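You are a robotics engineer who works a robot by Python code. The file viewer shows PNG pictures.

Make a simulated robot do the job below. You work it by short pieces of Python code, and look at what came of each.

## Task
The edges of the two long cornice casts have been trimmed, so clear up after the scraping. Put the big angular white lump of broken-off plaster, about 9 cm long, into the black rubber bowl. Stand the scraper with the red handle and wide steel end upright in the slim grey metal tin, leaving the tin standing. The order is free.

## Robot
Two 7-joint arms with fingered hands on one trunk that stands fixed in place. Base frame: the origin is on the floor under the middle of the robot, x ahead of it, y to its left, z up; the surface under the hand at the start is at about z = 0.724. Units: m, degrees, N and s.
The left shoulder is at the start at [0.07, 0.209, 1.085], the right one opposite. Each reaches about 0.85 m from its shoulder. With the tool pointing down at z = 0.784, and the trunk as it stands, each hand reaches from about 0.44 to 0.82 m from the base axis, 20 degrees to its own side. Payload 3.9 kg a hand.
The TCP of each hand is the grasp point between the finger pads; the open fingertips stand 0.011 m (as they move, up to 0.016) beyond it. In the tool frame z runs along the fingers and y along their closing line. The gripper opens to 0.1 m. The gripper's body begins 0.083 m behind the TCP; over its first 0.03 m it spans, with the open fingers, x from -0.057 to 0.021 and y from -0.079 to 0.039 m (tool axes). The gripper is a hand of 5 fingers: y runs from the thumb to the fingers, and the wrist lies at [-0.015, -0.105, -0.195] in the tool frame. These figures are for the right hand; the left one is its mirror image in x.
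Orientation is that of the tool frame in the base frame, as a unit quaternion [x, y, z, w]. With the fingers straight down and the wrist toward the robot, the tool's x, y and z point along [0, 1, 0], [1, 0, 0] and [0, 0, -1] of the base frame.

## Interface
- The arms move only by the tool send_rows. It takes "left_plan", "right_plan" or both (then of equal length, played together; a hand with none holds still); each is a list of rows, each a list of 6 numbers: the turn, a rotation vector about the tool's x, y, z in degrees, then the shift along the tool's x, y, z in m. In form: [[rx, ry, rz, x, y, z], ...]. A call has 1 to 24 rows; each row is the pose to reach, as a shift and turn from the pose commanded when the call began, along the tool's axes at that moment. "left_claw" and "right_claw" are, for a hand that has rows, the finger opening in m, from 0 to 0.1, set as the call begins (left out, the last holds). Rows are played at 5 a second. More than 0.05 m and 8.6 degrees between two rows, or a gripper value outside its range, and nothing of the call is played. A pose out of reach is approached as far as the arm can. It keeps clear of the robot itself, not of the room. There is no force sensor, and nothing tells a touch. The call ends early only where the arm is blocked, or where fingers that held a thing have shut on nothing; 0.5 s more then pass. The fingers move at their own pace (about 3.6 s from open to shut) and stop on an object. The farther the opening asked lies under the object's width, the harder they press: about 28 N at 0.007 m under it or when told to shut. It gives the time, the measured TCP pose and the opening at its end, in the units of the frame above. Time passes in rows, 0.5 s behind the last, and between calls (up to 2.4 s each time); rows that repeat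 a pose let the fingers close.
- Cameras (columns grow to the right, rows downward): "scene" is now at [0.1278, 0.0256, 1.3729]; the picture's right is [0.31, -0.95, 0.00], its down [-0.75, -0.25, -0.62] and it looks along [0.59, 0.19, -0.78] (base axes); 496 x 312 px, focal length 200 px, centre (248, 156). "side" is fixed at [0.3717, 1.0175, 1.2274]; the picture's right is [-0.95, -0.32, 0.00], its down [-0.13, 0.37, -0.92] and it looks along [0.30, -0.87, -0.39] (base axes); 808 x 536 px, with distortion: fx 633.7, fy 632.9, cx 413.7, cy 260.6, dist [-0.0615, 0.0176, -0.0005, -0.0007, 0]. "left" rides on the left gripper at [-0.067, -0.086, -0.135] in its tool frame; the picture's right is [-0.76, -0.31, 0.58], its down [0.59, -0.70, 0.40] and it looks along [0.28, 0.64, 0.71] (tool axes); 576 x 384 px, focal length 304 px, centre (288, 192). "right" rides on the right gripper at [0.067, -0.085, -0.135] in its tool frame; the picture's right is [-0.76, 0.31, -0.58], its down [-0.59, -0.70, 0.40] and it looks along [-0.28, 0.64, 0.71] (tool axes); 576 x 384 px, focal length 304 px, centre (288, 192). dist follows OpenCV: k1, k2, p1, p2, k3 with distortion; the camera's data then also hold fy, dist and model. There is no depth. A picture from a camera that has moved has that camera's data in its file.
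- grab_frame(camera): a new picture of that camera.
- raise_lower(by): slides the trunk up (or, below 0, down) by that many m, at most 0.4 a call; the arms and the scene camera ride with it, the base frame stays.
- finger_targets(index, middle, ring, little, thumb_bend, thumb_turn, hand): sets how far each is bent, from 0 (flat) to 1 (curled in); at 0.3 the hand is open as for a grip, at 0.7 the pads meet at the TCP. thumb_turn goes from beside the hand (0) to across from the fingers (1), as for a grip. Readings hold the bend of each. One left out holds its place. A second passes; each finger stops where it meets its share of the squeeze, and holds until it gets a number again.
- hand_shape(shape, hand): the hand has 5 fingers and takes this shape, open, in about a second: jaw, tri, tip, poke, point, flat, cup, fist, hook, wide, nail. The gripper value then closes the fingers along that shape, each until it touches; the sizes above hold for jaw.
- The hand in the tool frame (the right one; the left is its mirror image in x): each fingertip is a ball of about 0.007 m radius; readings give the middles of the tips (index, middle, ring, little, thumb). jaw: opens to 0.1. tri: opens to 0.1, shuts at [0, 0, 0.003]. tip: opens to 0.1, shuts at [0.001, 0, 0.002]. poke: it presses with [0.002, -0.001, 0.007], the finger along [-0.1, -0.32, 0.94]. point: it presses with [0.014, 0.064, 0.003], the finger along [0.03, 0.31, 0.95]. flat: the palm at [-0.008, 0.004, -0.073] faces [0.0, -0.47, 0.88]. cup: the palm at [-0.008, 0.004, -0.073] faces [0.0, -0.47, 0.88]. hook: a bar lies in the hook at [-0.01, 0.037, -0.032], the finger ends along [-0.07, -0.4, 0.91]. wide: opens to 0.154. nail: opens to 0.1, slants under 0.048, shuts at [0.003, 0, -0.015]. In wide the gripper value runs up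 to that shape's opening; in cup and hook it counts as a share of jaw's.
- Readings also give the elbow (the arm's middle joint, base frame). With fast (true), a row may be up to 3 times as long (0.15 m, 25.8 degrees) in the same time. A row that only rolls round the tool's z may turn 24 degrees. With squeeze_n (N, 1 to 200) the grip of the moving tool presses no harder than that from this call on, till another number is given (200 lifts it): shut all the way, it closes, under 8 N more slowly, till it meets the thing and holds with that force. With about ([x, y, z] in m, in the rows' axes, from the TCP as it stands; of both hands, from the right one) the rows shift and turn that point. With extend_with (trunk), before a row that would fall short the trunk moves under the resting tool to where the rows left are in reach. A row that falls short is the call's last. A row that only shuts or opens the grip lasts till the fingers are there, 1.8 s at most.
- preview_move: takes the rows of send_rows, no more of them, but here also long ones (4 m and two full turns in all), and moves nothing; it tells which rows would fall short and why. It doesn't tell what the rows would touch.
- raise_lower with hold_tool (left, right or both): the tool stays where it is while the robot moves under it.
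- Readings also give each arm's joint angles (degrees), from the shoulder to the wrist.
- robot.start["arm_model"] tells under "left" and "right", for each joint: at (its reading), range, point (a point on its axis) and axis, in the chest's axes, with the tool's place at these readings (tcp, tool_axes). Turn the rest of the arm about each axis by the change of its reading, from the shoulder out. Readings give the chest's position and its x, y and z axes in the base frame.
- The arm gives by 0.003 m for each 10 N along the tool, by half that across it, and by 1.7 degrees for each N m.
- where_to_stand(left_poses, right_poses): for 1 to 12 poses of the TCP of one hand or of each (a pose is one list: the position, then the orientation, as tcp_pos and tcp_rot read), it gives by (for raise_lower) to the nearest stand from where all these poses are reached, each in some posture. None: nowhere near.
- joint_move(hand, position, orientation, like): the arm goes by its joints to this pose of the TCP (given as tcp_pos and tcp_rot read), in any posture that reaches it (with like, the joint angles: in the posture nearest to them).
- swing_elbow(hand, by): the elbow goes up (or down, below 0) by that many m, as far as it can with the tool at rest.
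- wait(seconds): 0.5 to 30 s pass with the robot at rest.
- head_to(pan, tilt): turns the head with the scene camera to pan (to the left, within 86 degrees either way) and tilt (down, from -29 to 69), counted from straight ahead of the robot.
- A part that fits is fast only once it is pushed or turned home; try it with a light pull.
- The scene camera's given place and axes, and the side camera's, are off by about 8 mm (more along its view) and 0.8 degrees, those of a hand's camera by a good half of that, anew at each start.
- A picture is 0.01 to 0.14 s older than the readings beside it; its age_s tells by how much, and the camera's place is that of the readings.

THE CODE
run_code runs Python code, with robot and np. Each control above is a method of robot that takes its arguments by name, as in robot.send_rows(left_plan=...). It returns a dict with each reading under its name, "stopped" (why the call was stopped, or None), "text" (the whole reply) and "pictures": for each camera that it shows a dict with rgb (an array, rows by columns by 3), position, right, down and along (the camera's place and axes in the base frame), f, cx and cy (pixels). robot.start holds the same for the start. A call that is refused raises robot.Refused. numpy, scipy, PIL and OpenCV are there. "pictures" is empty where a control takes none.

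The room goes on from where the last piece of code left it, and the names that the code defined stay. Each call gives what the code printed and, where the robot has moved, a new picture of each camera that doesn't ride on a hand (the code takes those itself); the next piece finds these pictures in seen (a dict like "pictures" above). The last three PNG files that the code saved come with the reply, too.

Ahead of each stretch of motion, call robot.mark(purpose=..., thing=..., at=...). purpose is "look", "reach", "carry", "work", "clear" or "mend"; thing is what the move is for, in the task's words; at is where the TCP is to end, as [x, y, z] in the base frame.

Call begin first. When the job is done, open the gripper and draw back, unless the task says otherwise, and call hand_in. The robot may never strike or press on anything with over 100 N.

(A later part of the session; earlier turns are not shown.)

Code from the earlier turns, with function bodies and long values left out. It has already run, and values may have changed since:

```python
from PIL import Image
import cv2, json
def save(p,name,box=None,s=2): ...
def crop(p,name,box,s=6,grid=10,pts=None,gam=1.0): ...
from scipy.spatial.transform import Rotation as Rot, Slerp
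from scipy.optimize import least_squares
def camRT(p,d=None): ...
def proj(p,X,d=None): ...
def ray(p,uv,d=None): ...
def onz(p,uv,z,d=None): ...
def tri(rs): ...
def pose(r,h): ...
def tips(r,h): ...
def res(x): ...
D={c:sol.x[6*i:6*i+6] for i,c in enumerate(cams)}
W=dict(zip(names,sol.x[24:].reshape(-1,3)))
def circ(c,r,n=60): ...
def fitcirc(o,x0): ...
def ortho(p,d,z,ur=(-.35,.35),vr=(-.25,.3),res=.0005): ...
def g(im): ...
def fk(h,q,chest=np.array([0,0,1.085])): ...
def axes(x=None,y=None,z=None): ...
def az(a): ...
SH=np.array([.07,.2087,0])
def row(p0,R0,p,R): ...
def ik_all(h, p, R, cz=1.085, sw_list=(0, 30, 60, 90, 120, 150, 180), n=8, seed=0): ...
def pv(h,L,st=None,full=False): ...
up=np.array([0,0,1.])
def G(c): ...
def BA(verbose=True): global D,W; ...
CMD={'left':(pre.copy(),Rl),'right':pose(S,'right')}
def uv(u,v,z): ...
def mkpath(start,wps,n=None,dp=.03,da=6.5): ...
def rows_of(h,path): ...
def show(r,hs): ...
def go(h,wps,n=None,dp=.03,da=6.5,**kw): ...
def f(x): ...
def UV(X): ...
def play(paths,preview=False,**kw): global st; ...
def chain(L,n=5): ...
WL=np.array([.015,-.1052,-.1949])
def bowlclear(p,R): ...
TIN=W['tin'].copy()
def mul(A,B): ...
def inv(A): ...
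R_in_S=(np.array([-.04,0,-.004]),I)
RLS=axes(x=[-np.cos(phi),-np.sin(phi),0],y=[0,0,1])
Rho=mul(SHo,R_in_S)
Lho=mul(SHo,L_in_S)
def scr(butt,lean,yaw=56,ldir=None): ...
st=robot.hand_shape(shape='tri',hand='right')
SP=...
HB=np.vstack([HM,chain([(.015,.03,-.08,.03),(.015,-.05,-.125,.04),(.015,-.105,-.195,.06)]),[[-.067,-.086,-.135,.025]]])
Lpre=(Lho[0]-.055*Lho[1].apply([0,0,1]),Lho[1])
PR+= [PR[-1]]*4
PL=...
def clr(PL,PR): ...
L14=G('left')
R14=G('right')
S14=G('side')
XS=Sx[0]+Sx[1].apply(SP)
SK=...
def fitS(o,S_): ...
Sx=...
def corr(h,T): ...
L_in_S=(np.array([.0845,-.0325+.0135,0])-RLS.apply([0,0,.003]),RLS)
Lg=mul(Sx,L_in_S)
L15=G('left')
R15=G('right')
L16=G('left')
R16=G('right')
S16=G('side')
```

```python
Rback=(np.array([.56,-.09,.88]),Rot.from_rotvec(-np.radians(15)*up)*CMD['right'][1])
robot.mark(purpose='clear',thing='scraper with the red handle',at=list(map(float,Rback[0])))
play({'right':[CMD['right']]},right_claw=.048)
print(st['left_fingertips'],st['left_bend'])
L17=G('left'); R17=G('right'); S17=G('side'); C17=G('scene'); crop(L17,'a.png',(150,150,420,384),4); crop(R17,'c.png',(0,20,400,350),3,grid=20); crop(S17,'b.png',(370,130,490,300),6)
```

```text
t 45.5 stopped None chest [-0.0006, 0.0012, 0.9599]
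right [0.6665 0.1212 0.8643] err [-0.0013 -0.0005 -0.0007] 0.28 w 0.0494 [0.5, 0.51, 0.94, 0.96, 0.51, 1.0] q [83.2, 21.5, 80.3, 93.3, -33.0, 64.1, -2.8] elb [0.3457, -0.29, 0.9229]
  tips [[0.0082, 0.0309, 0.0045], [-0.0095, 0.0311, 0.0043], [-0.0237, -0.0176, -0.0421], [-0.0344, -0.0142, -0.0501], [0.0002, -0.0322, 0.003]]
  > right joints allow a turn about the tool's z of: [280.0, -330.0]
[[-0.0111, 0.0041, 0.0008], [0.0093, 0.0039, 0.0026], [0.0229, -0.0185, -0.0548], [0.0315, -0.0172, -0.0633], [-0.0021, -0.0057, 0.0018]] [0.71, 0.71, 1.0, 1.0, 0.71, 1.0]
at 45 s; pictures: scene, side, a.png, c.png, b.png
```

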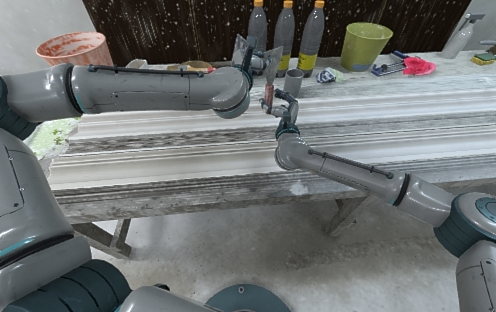

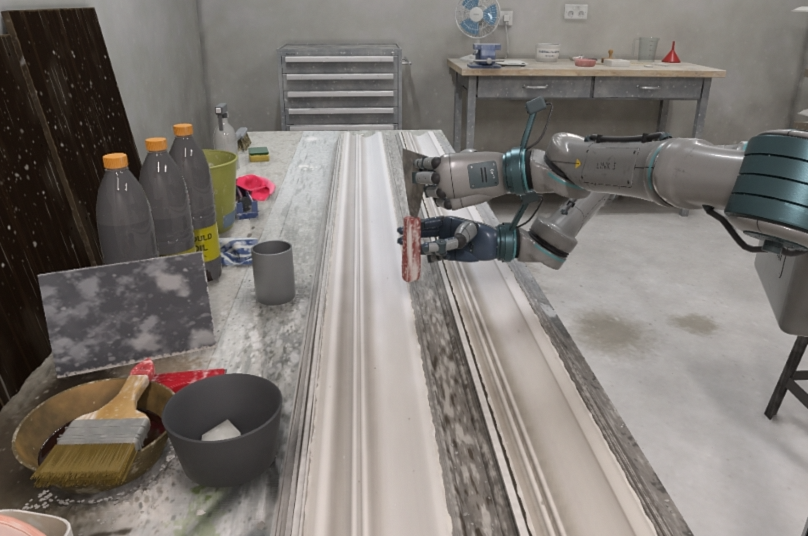

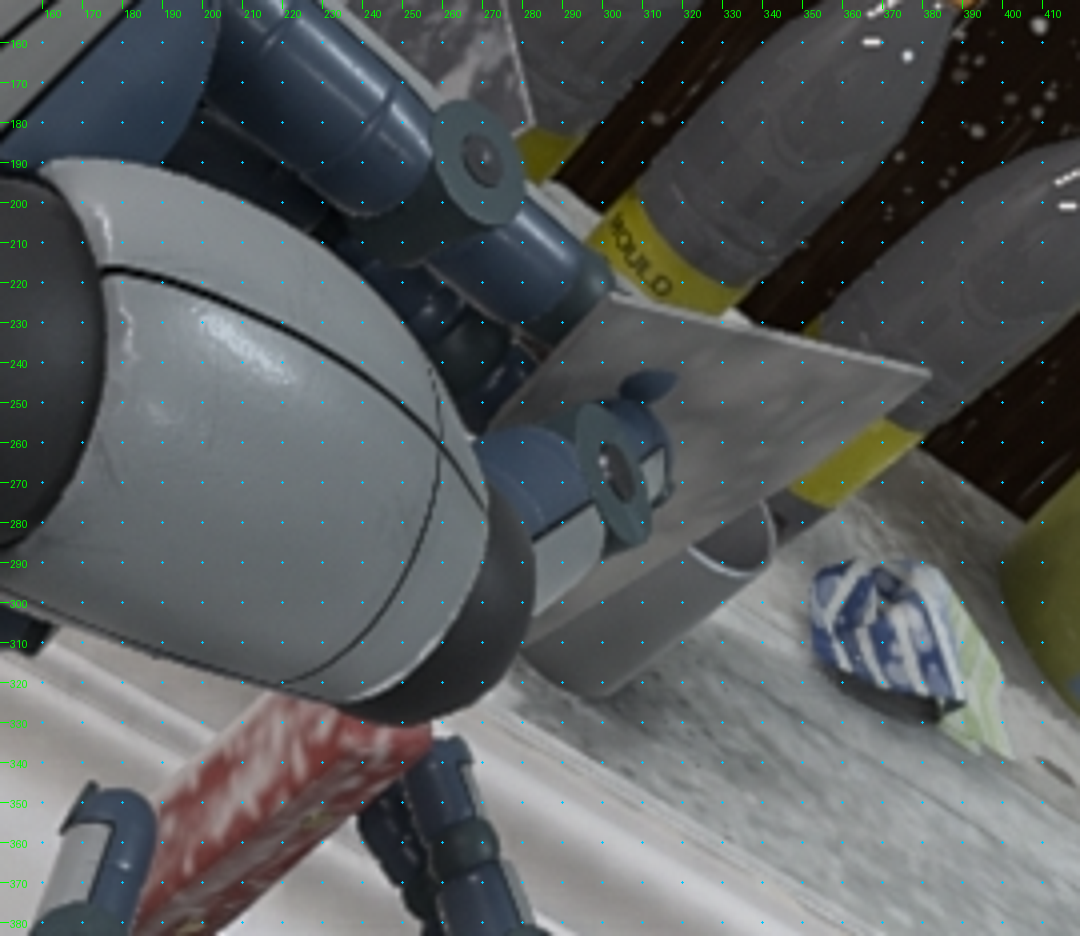

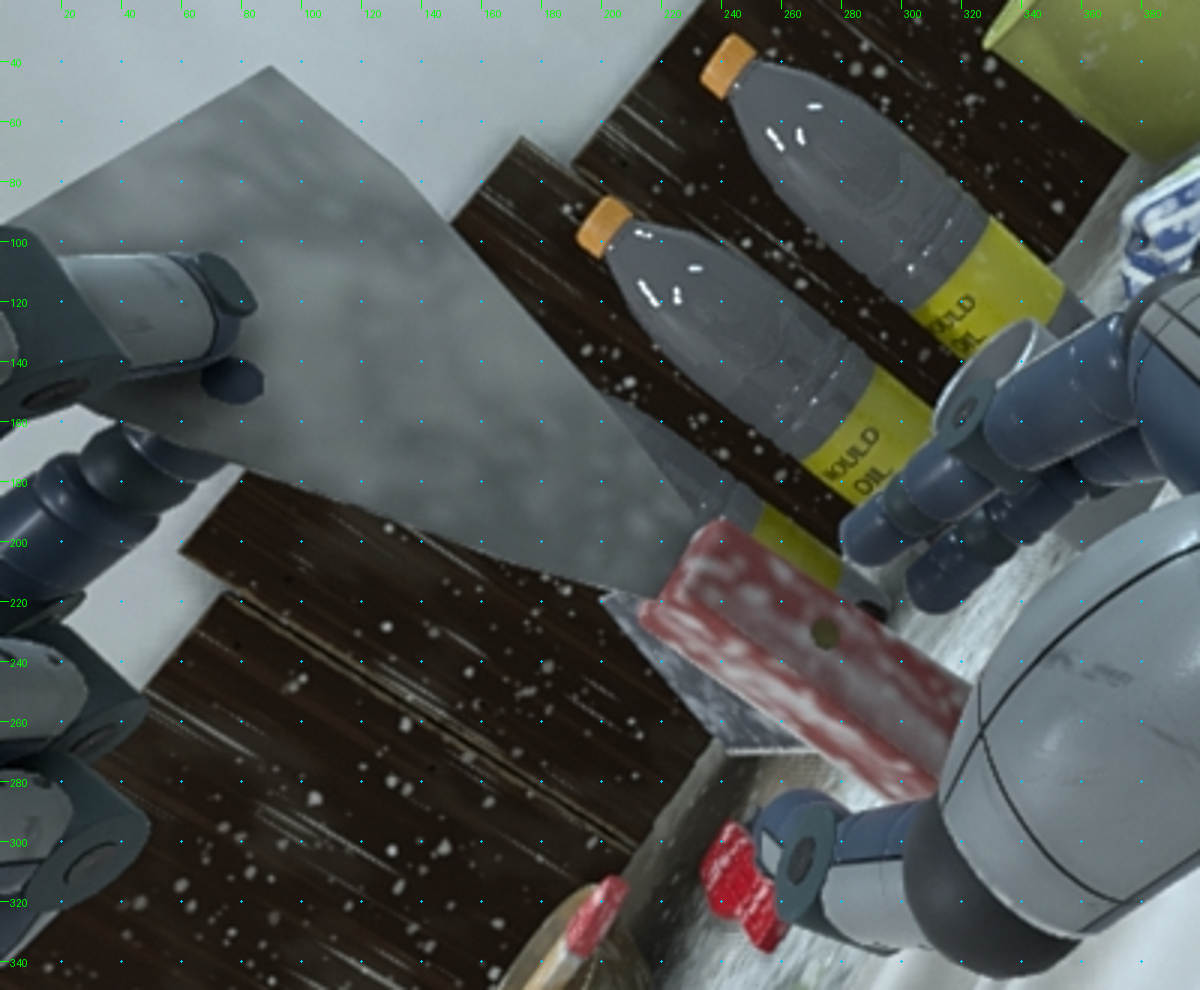

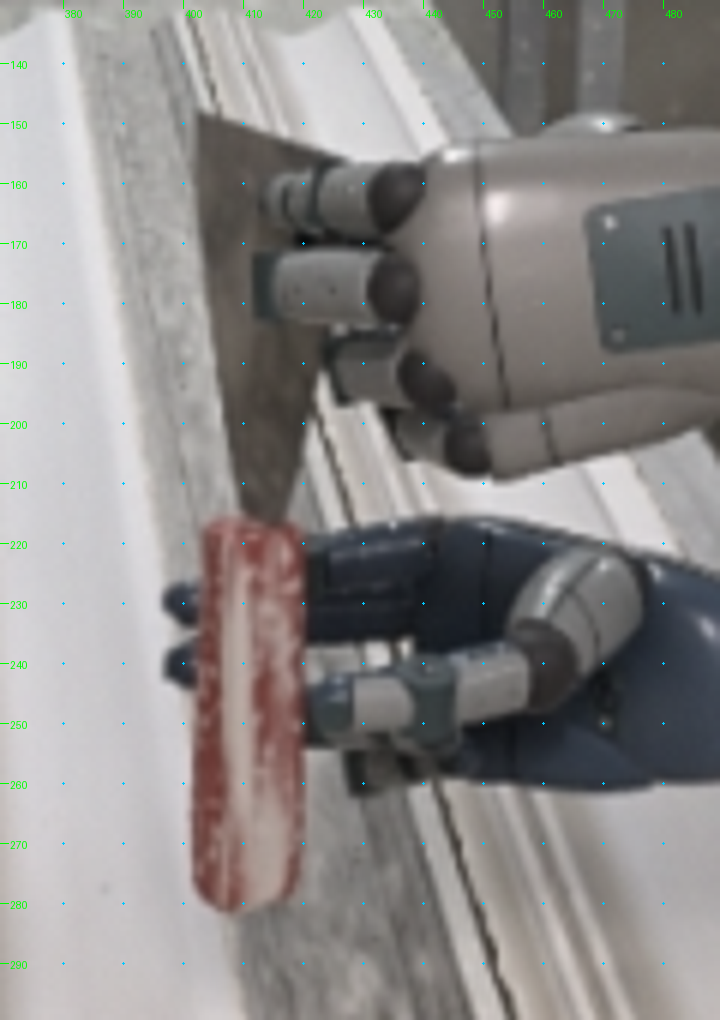

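```python
Sx=fitS([('left',L17,dict(tn=(302.5,222.3),tf=(382,242))),('side',S17,dict(tf=(402.3,148),butt=(410,277.3))),('right',R17,dict(tf=(89.7,41),riv=(274.5,230.5)))],Sx)
S_in_L=mul(inv(pose(st,'left')),Sx); print(inv(S_in_L)[0],Sx[1].as_matrix())
p,R=CMD['right']; Rback=(np.array([.60,-.085,.88]),R)
robot.mark(purpose='clear',thing='scraper with the red handle',at=list(map(float,Rback[0])))
go('right',[(p-.045*R.apply([0,0,1]),R),Rback],n=10,right_claw=.08)
L18=G('left'); R18=G('right'); S18=G('side'); C18=G('scene'); st18=st
kk=['cap1','cap2','cap3','tin','pbn','ptn','ptf','red']
for c,p in [('left',L18),('right',R18),('scene',C18)]: print(c,dict(zip(kk,np.round(proj(p,np.array([W[k] for k in kk]),D[c]),1).tolist())))
crop(L18,'a.png',(150,80,470,384),4,pts=proj(L18,np.r_[np.array([W[k] for k in kk]),circ(TIN,.0365,24)],D['left']))
crop(R18,'c.png',(80,80,360,384),4,pts=proj(R18,np.r_[np.array([W[k] for k in kk]),circ(TIN,.0365,24)],D['right']))
```

```text
[-2.9551  0.3611 -1.2419] [0.0024 0.     0.0006] [ 0.6 -0.2  2.1  1.4  0.5 -0.1 -0.4  0.4 -0.8  2.7  0.  -0.3]
[ 0.0816 -0.0205 -0.0001] [[-0.0371  0.7877  0.615 ]
 [-0.0003 -0.6154  0.7882]
 [ 0.9993  0.029   0.0231]]
t 48.0 stopped None chest [-0.0006, 0.0012, 0.9602]
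right [ 0.5979 -0.0863  0.8788] err [-0.0021 -0.0013 -0.0012] 0.26 w 0.0806 [0.38, 0.38, 0.94, 0.96, 0.38, 0.99] q [86.5, 65.6, 76.5, 124.5, -38.1, 49.7, 6.2] elb [0.2135, -0.4585, 0.9432]
  tips [[0.0097, 0.0464, 0.0032], [-0.0094, 0.0469, 0.0035], [-0.0234, -0.0158, -0.0411], [-0.0327, -0.0152, -0.0489], [0.0005, -0.0474, 0.0026]]
  > right joints allow a turn about the tool's z of: [250.0, -330.0]
left {'cap1': [339.2, 98.9], 'cap2': [387.4, 141.2], 'cap3': [436.8, 182.8], 'tin': [326.0, 272.3], 'pbn': [219.0, 224.0], 'ptn': [283.2, 179.8], 'ptf': [268.6, 118.4], 'red': [179.7, 212.2]}
right {'cap1': [125.9, 214.7], 'cap2': [157.6, 173.5], 'cap3': [192.1, 129.1], 'tin': [248.8, 228.0], 'pbn': [228.9, 318.8], 'ptn': [180.7, 263.9], 'ptf': [163.5, 266.1], 'red': [209.5, 356.9]}
scene {'cap1': [258.0, 2.2], 'cap2': [287.6, 3.6], 'cap3': [319.0, 3.6], 'tin': [294.0, 72.9], 'pbn': [249.3, 86.1], 'ptn': [259.2, 52.7], 'ptf': [237.1, 32.6], 'red': [235.0, 90.7]}
at 48 s; pictures: scene, side, a.png, c.png
```

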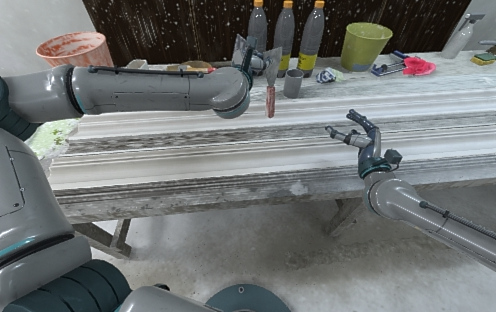

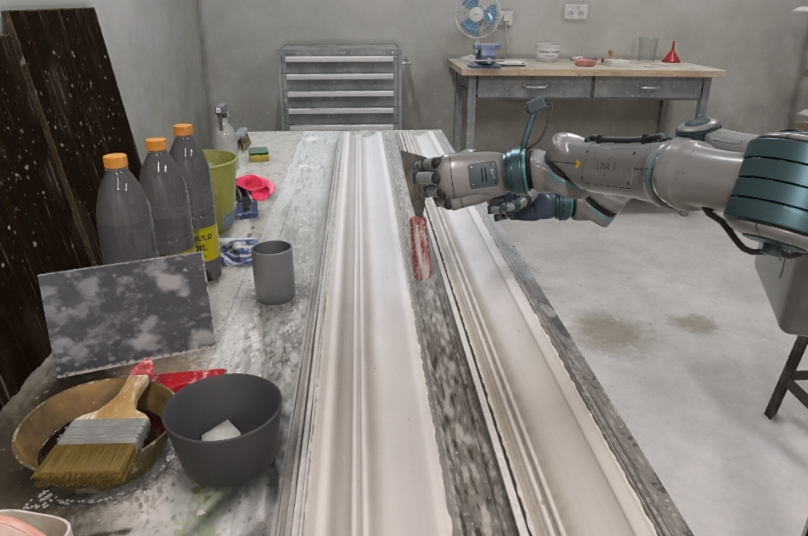

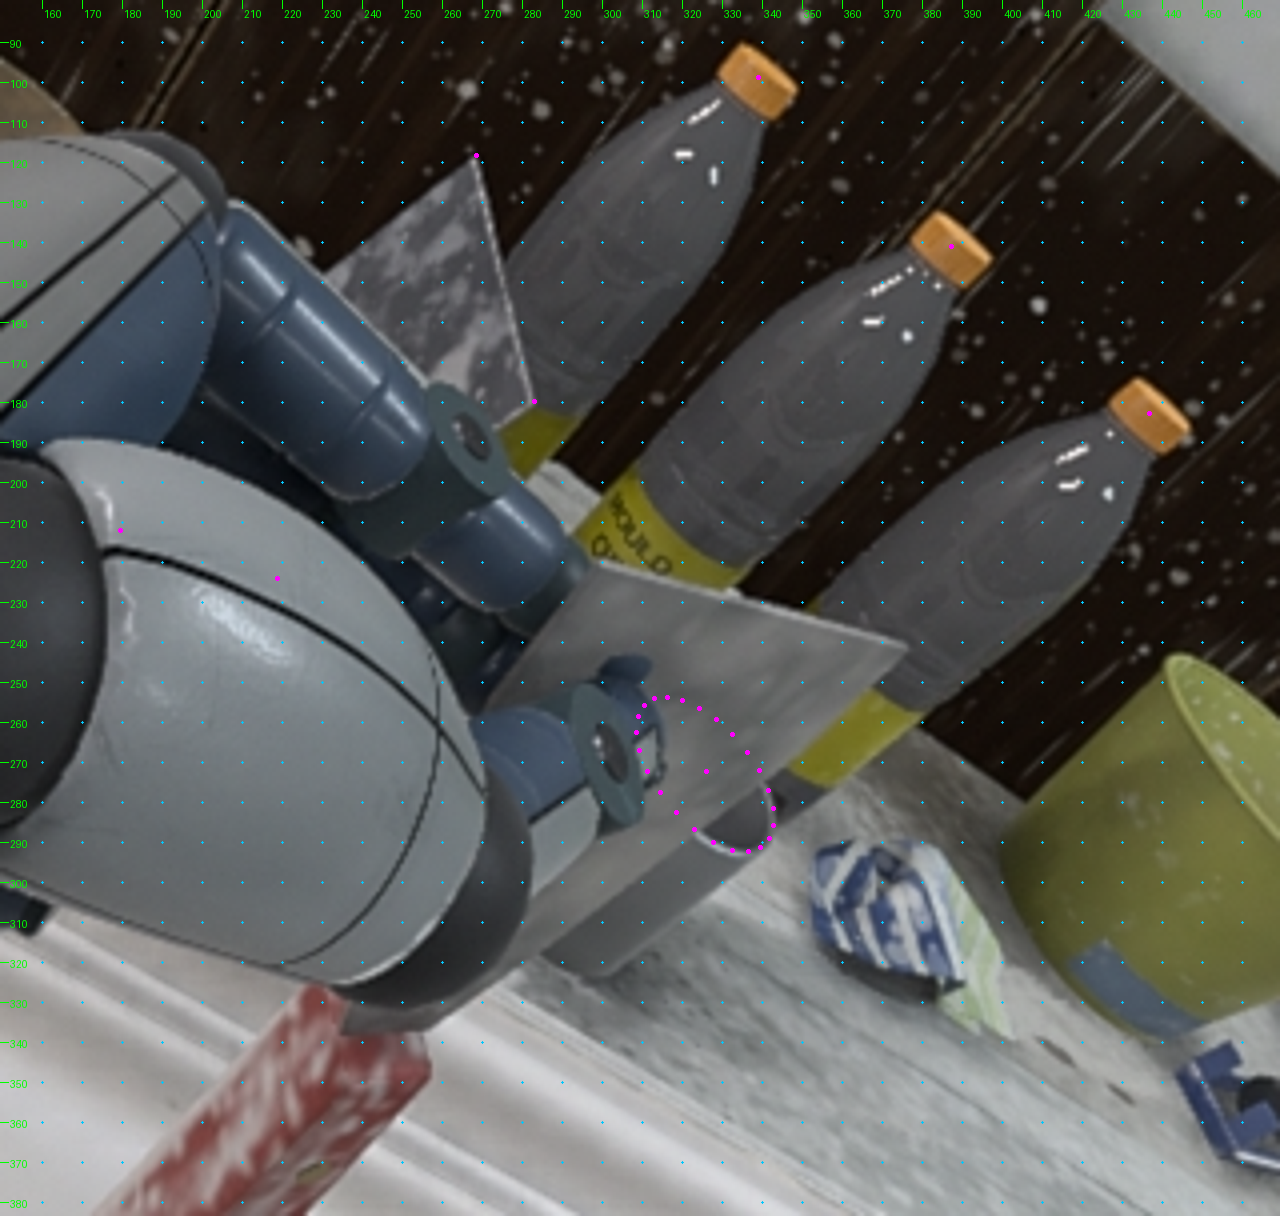

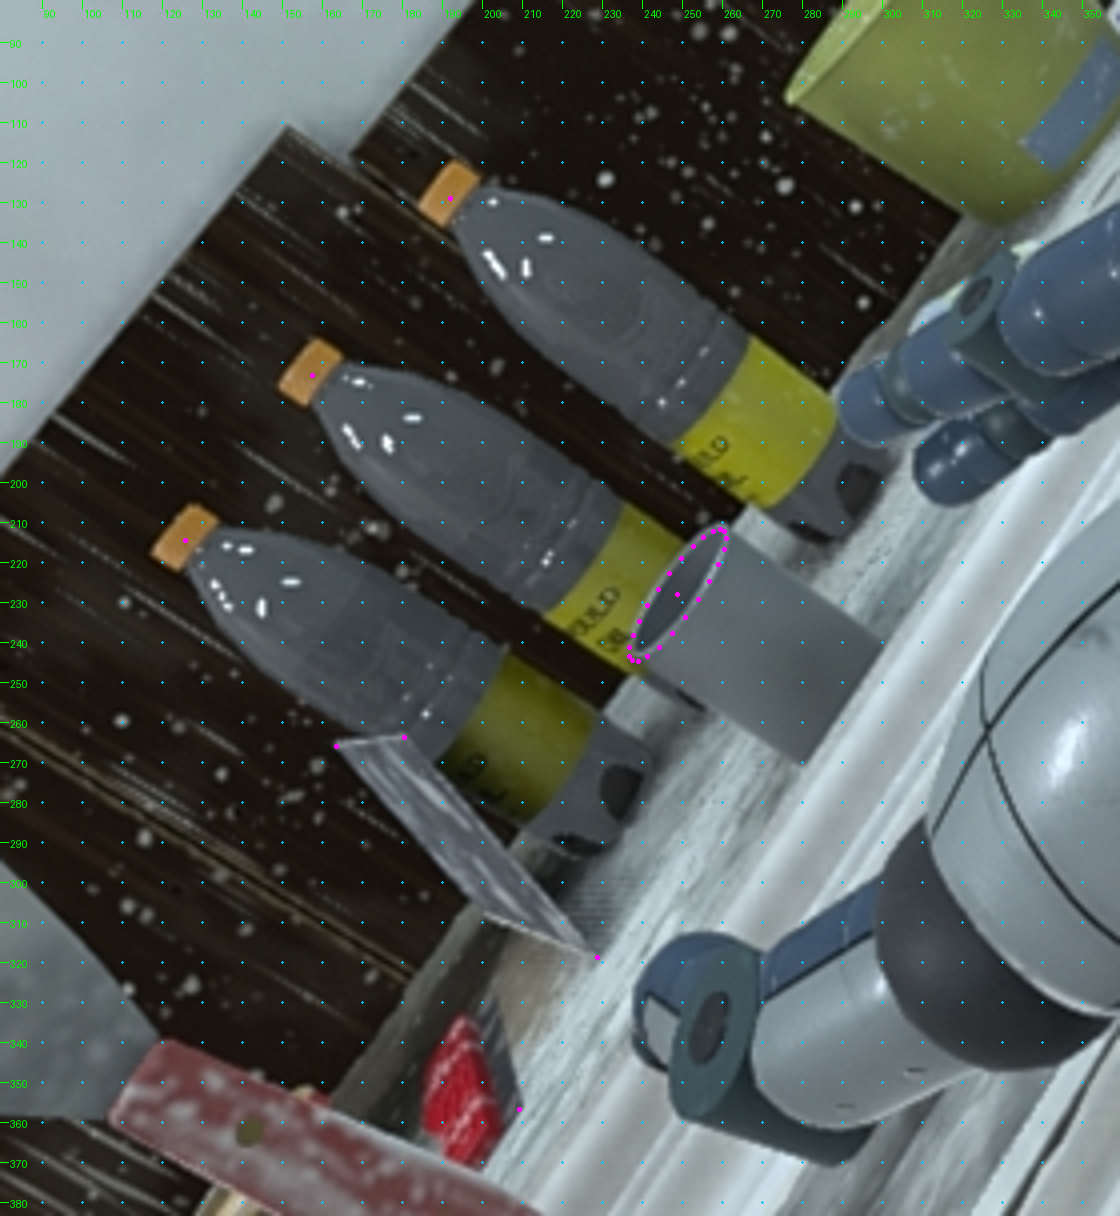

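```python
print(st['left_fingertips'],st['left_bend'],st['left_tcp_pos'])
crop(S18,'b.png',(370,130,490,300),6); crop(R18,'c.png',(0,240,300,384),4); crop(C18,'a.png',(230,30,310,130),10)
```

```text
[[-0.0059, 0.0048, 0.0018], [0.0093, 0.0039, 0.0026], [0.0229, -0.0185, -0.0548], [0.0315, -0.0172, -0.0633], [-0.0013, -0.006, 0.0022]] [0.71, 0.71, 1.0, 1.0, 0.7, 1.0] [0.653, 0.1381, 0.9843]
at 48 s; pictures: b.png, c.png, a.png
```

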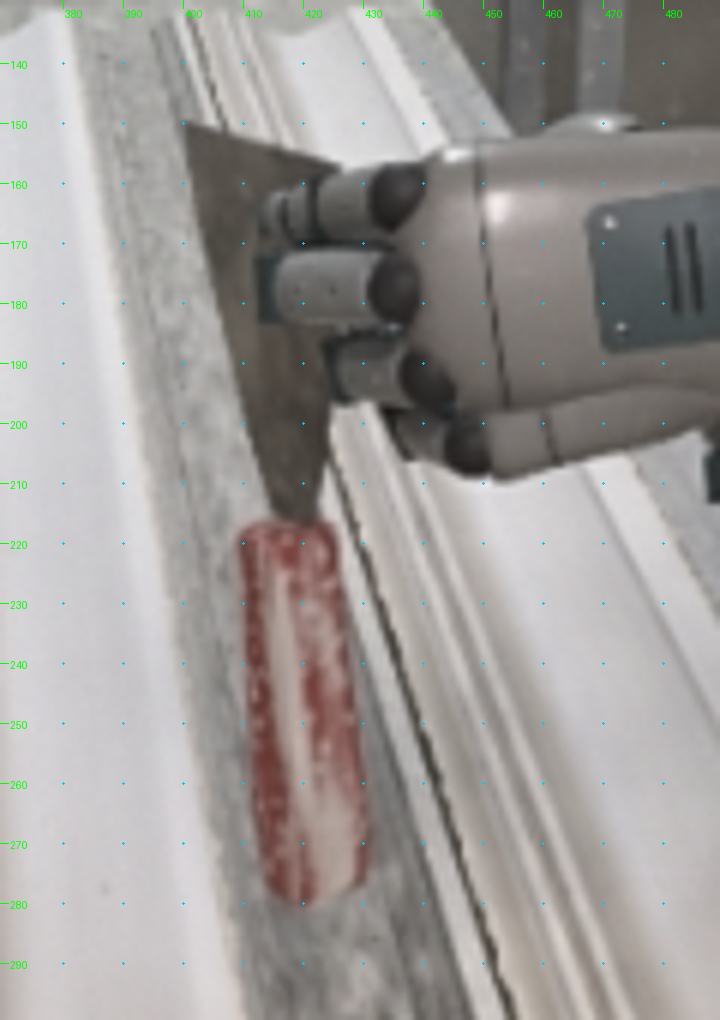

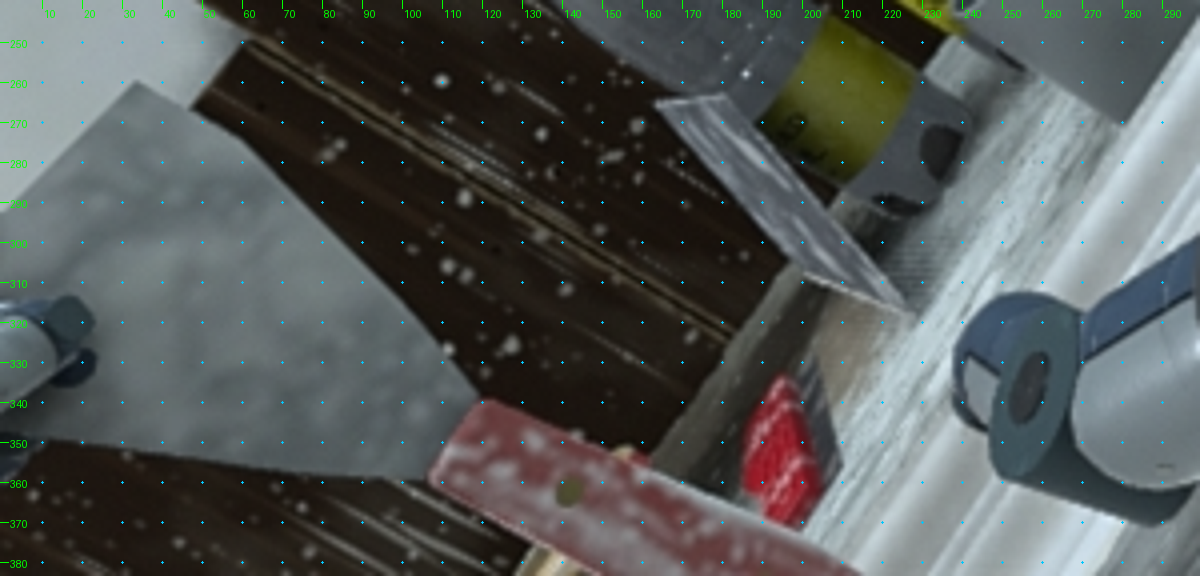

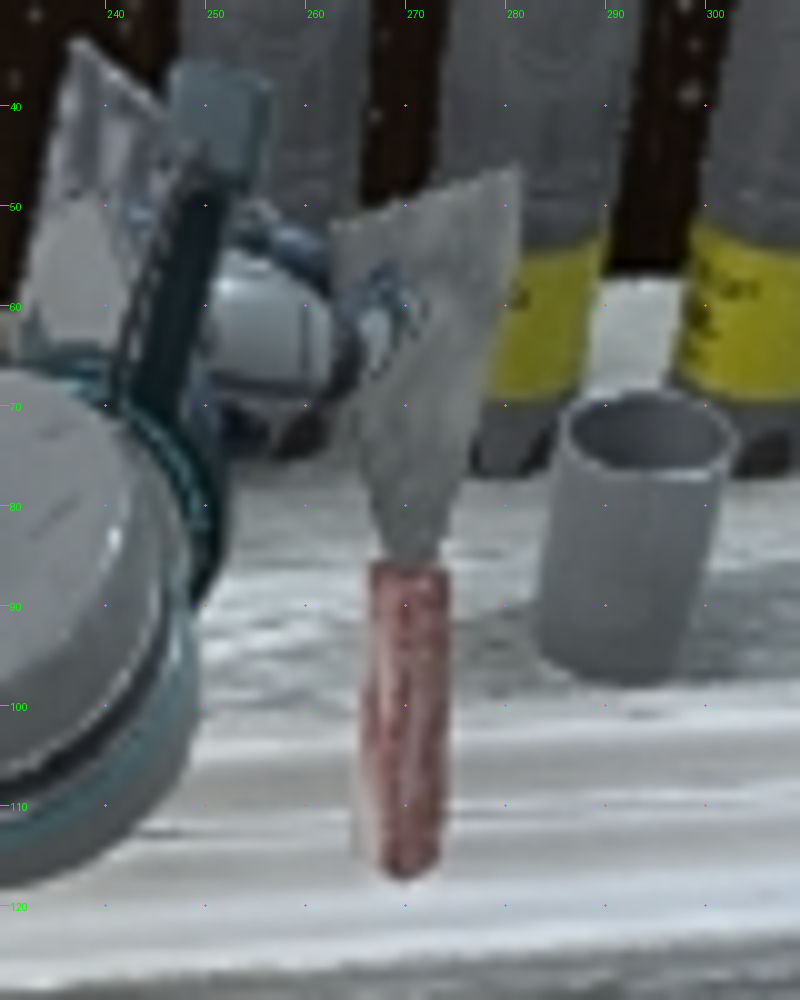

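```python
Sx17=Sx
Sx=fitS([('left',L18,dict(tn=(298,219),tf=(376.3,241.3),riv=(227,372.5))),('side',S18,dict(tf=(400,149.5),butt=(422,276.3),neck=(417.5,217.5))),('right',R18,dict(tf=(33.3,259.5),riv=(141.7,362.3))),('scene',C18,dict(tf=(281.7,45.7),tn=(262.7,51.7),butt=(269.3,115.7)))],Sx)
S_in_L=mul(inv(pose(st,'left')),Sx); print(inv(S_in_L)[0],Sx[1].as_matrix()); print(S_in_L[1].as_matrix())
print(Sx[1].inv().apply(tips(st,'left')-Sx[0]))
S19=G('side'); L19=G('left'); print(np.abs(S19['rgb'][140:290,390:440].astype(int)-S18['rgb'][140:290,390:440]).mean())
Image.fromarray(np.hstack([cv2.resize(x['rgb'][140:295,385:450],None,fx=5,fy=5,interpolation=cv2.INTER_CUBIC) for x in (S16,S17,S18,S19)])).save('a.png')
```

```text
[ 1.2278 -6.9133  2.14  ] [-0.0007 -0.0053 -0.0096] [ 1.  -0.8  0.3 -0.3  1.6 -0.7  1.4  0.7  0.6  0.5  0.4  0.2  0.3  1.8  0.5  1.1  0.2  1.8 -0.   2.   0.2  0.4]
[ 0.082  -0.0178 -0.    ] [[ 0.0658  0.8001  0.5962]
 [ 0.0727 -0.5997  0.7969]
 [ 0.9952 -0.009  -0.0976]]
[[-0.9654 -0.2412  0.0996]
 [ 0.1094 -0.0276  0.9936]
 [-0.2369  0.9701  0.053 ]]
[[ 0.0878 -0.0148  0.0043]
 [ 0.0728 -0.0176  0.0049]
 [ 0.0708 -0.076  -0.019 ]
 [ 0.0647 -0.0863 -0.0173]
 [ 0.0821 -0.0152 -0.006 ]]
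0.8193333333333334
at 48 s; pictures: a.png
```

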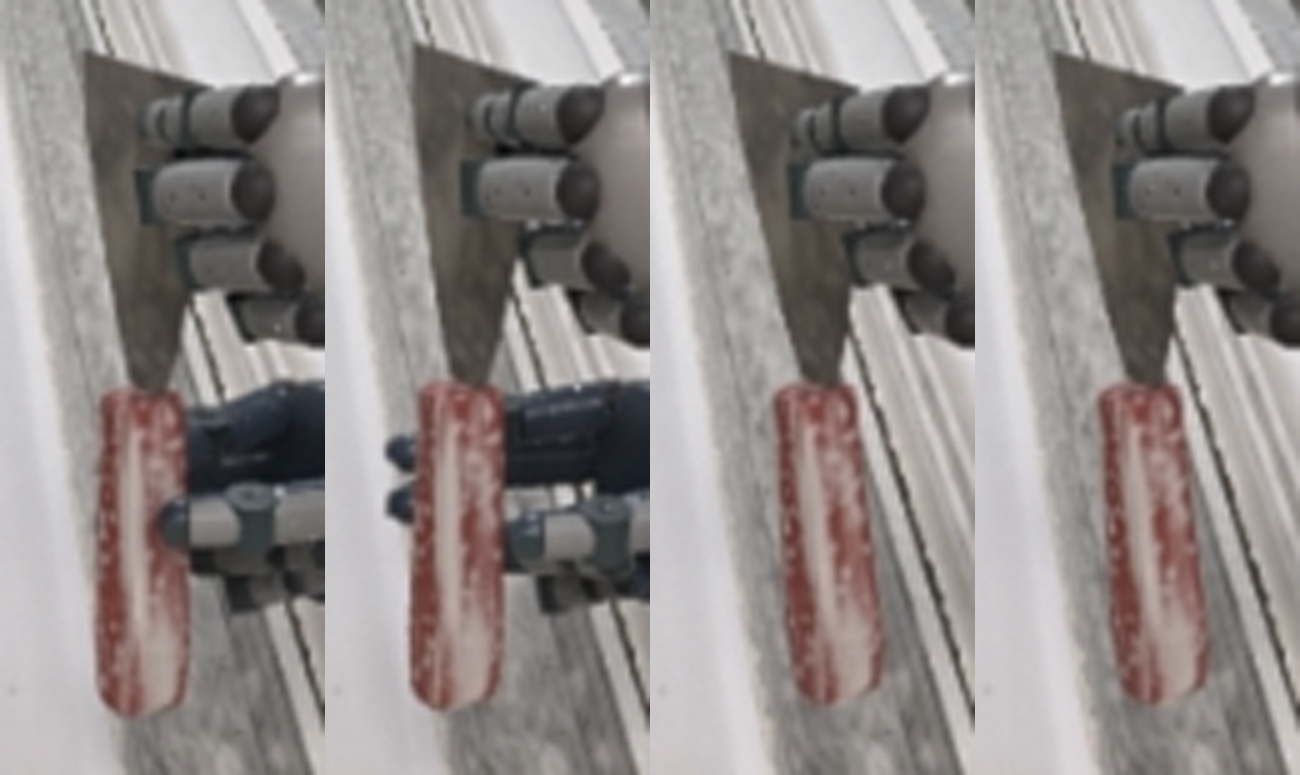

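```python
L_in_S=inv(S_in_L); SHP=SH+.96*up
def wd(A): return np.linalg.norm(A[0]+A[1].apply(WL)-SHP)
for yaw in (48,52,56,60):
    print(yaw,[round(float(wd(mul(scr(np.r_[TIN[:2],z],l,yaw),L_in_S))),4) for z,l in [(.825,12),(.76,12),(.708,12),(.708,13)]])
Sab=scr(np.r_[TIN[:2],.826],12.5,55); Lab=mul(Sab,L_in_S); Lin=mul(scr(np.r_[TIN[:2],.708],12.5,55),L_in_S)
robot.mark(purpose='carry',thing='scraper with the red handle',at=list(map(float,Lin[0])))
tgt=corr('left',Lab); p,R=CMD['left']
mid=(p+(tgt[0]-p)*.55+.022*up,Slerp([0,1],Rot.concatenate([R,tgt[1]]))(.55))
path=mkpath(CMD['left'],[mid,tgt],14)
for q in path: s_=mul(q,S_in_L); print(s_[0]+s_[1].apply(SK['butt']),end=' ')
play({'left':path})
def look(tag=None):
    global Lx,Rx,Sd,Cx,Sx
    Lx=G('left'); Rx=G('right'); Sd=G('side'); Cx=G('scene')
    Sx=mul(pose(st,'left'),S_in_L); X=Sx[0]+Sx[1].apply(list(SK.values())); X=np.r_[X,circ(TIN,.0365,12)]
    crop(Sd,'a.png',(220,80,360,320),5,pts=proj(Sd,X,D['side'])); crop(Rx,'b.png',(90,120,320,290),5,pts=proj(Rx,X,D['right'])); crop(Lx,'c.png',(100,150,420,384),4,pts=proj(Lx,X,D['left']))
look()
```

```text
48 [0.622, 0.6234, 0.6294, 0.6276]
52 [0.6207, 0.6221, 0.6282, 0.6263]
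56 [0.6209, 0.6224, 0.6284, 0.6266]
60 [0.6228, 0.6242, 0.6302, 0.6283]
[0.6715 0.112  0.8039] [0.6886 0.1102 0.8096] [0.7086 0.1081 0.8157] [0.731  0.1058 0.8216] [0.7553 0.1033 0.8269] [0.7808 0.1007 0.8311] [0.807  0.098  0.8338] [0.8332 0.0953 0.8348] [0.8589 0.0927 0.835 ] [0.8836 0.0902 0.8345] [0.9065 0.0879 0.8333] [0.927  0.0858 0.8315] [0.9446 0.084  0.8293] [0.9587 0.0826 0.827 ] t 51.2 stopped None chest [-0.0007, 0.0013, 0.9602]
left [0.9022 0.1001 1.0074] err [-0.0021  0.0017  0.0012] 0.31 w 0.0 [0.71, 0.71, 1.0, 1.0, 0.7, 1.0] q [98.8, 5.7, 64.1, 29.5, -1.4, 31.9, 0.7] elb [0.3564, 0.2128, 0.9932]
  tips [[-0.0059, 0.0048, 0.0018], [0.0093, 0.0039, 0.0026], [0.0229, -0.0185, -0.0548], [0.0315, -0.0172, -0.0633], [-0.0004, -0.0067, 0.0016]]
  > left joints allow a turn about the tool's z of: [20.0, -30.0]
at 51 s; pictures: scene, side, a.png, b.png, c.png
```

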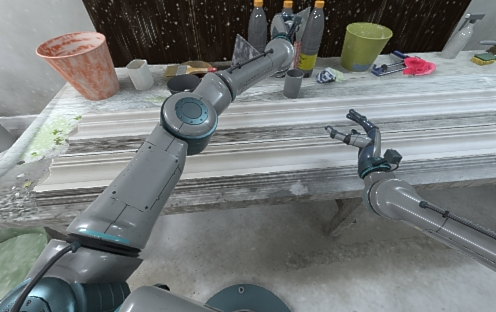

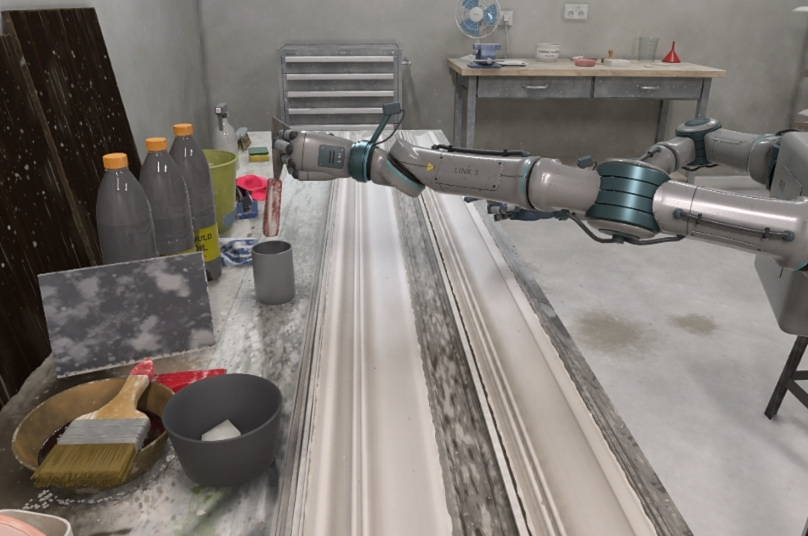

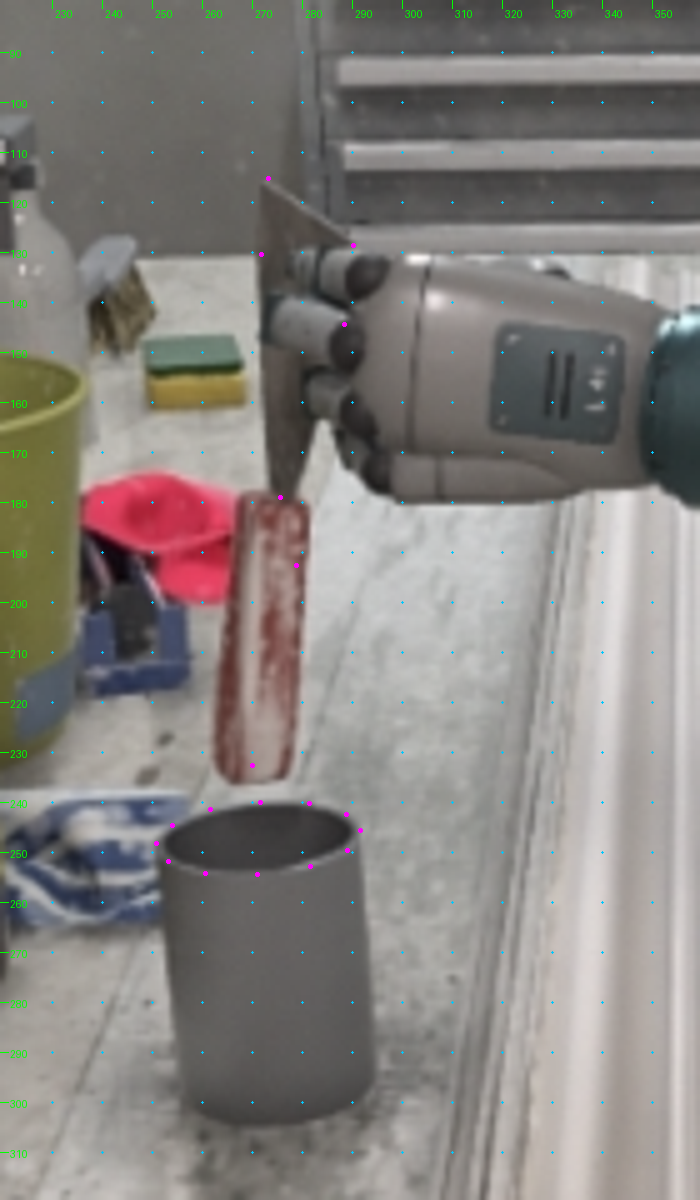

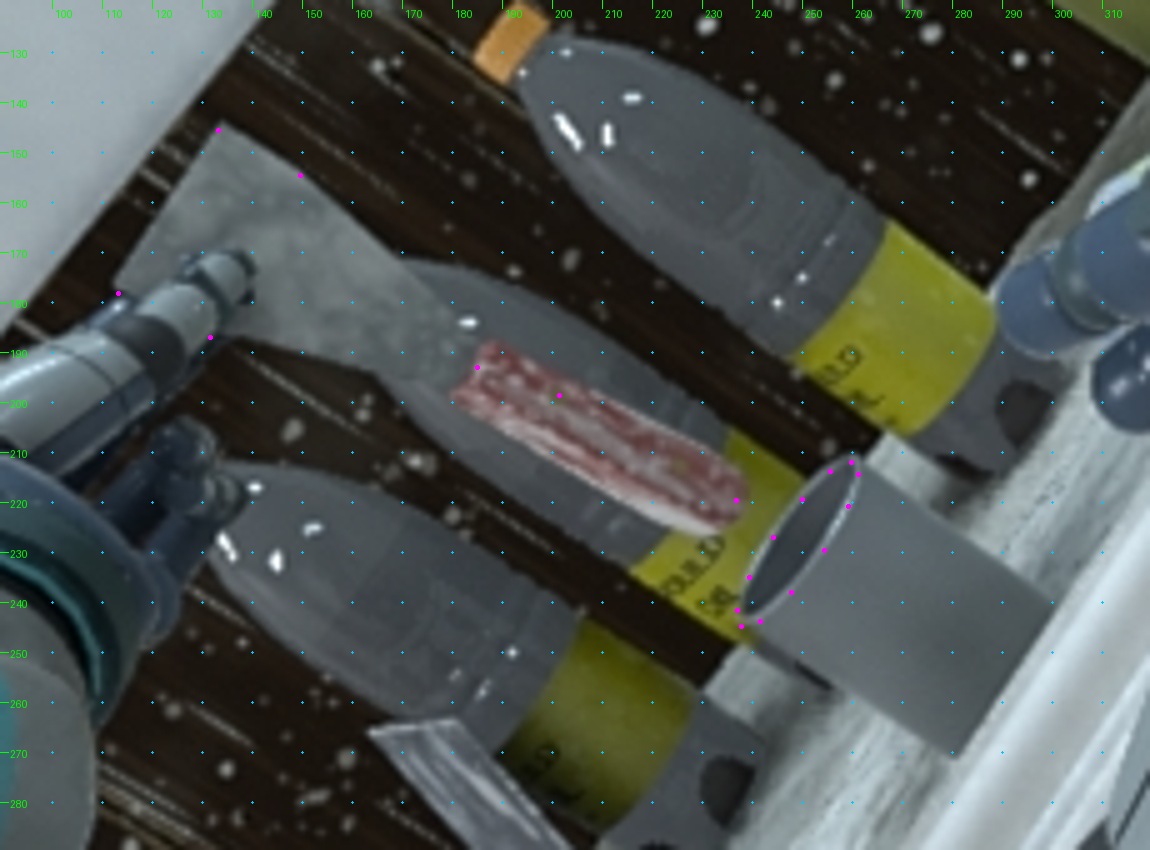

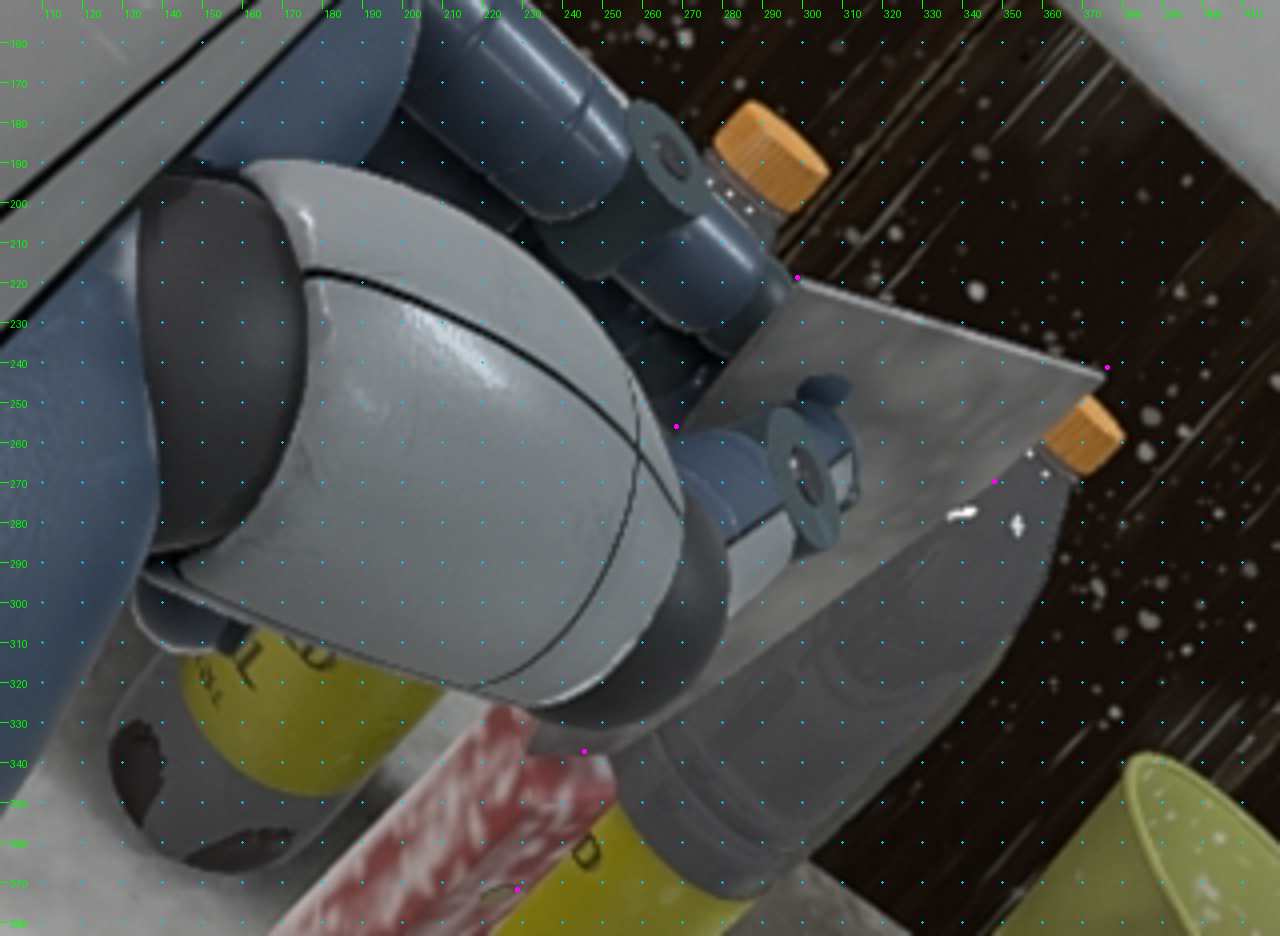

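```python
Sx=fitS([('left',Lx,dict(tn=(298.3,219.5),tf=(376,243.3),riv=(224,373))),('side',Sd,dict(tf=(271.7,115),butt=(270,233.5),neck=(275,179))),('right',Rx,dict(tf=(133.7,144),tn=(112,177),butt=(235.5,222.5)))],Sx)
print(Sx[0]+Sx[1].apply(SK['butt'])-TIN,Sx[0]-TIN,np.degrees(np.arccos(Sx[1].apply([1,0,0])[2])))
b=Sx[0]+Sx[1].apply(SK['butt']); assert np.linalg.norm((b-TIN)[:2])<.007
S_in_L=mul(inv(pose(st,'left')),Sx); L_in_S=inv(S_in_L)
p_before=pose(st,'left')[0]
st=robot.raise_lower(by=-.095,hold_tool='right')
CMD['left']=(CMD['left'][0]-.095*up,CMD['left'][1]); show(st,['left','right'])
look()
```

```text
[-0.2188  0.245   1.2876] [-0.0003 -0.0025 -0.0001] [ 1.1 -0.6 -0.5  0.   0.6 -0.3  2.   0.9  0.4  0.2  0.5  0.3  0.3  2.   1.   1.2  0.3 -0.2]
[-0.0035  0.0028  0.0268] [-0.0242  0.0047  0.1297] 11.391761700203915
t 53.3 stopped None chest [-0.0005, 0.001, 0.8659]
left [0.9019 0.1002 0.9117] err [-0.0024  0.0018  0.0005] 0.4 w 0.0004 [0.71, 0.71, 1.0, 1.0, 0.7, 1.0] q [97.9, 5.8, 67.0, 29.2, -3.0, 32.0, -0.7] elb [0.3575, 0.2084, 0.8961]
  tips [[-0.0018, 0.0059, 0.0013], [0.0093, 0.0039, 0.0026], [0.0229, -0.0185, -0.0548], [0.0315, -0.0172, -0.0633], [0.0026, -0.0058, 0.0016]]
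right [ 0.5991 -0.0861  0.8792] err [-0.0009 -0.0011 -0.0008] 0.18 w 0.0806 [0.38, 0.38, 0.94, 0.96, 0.38, 0.99] q [99.2, 67.6, 80.1, 127.4, -14.2, 47.1, -7.1] elb [0.2072, -0.4657, 0.8832]
  tips [[0.0097, 0.0464, 0.0032], [-0.0094, 0.0469, 0.0035], [-0.0234, -0.0158, -0.0411], [-0.0327, -0.0152, -0.0489], [0.0005, -0.0474, 0.0026]]
at 53 s; pictures: scene, side, a.png, b.png, c.png
```

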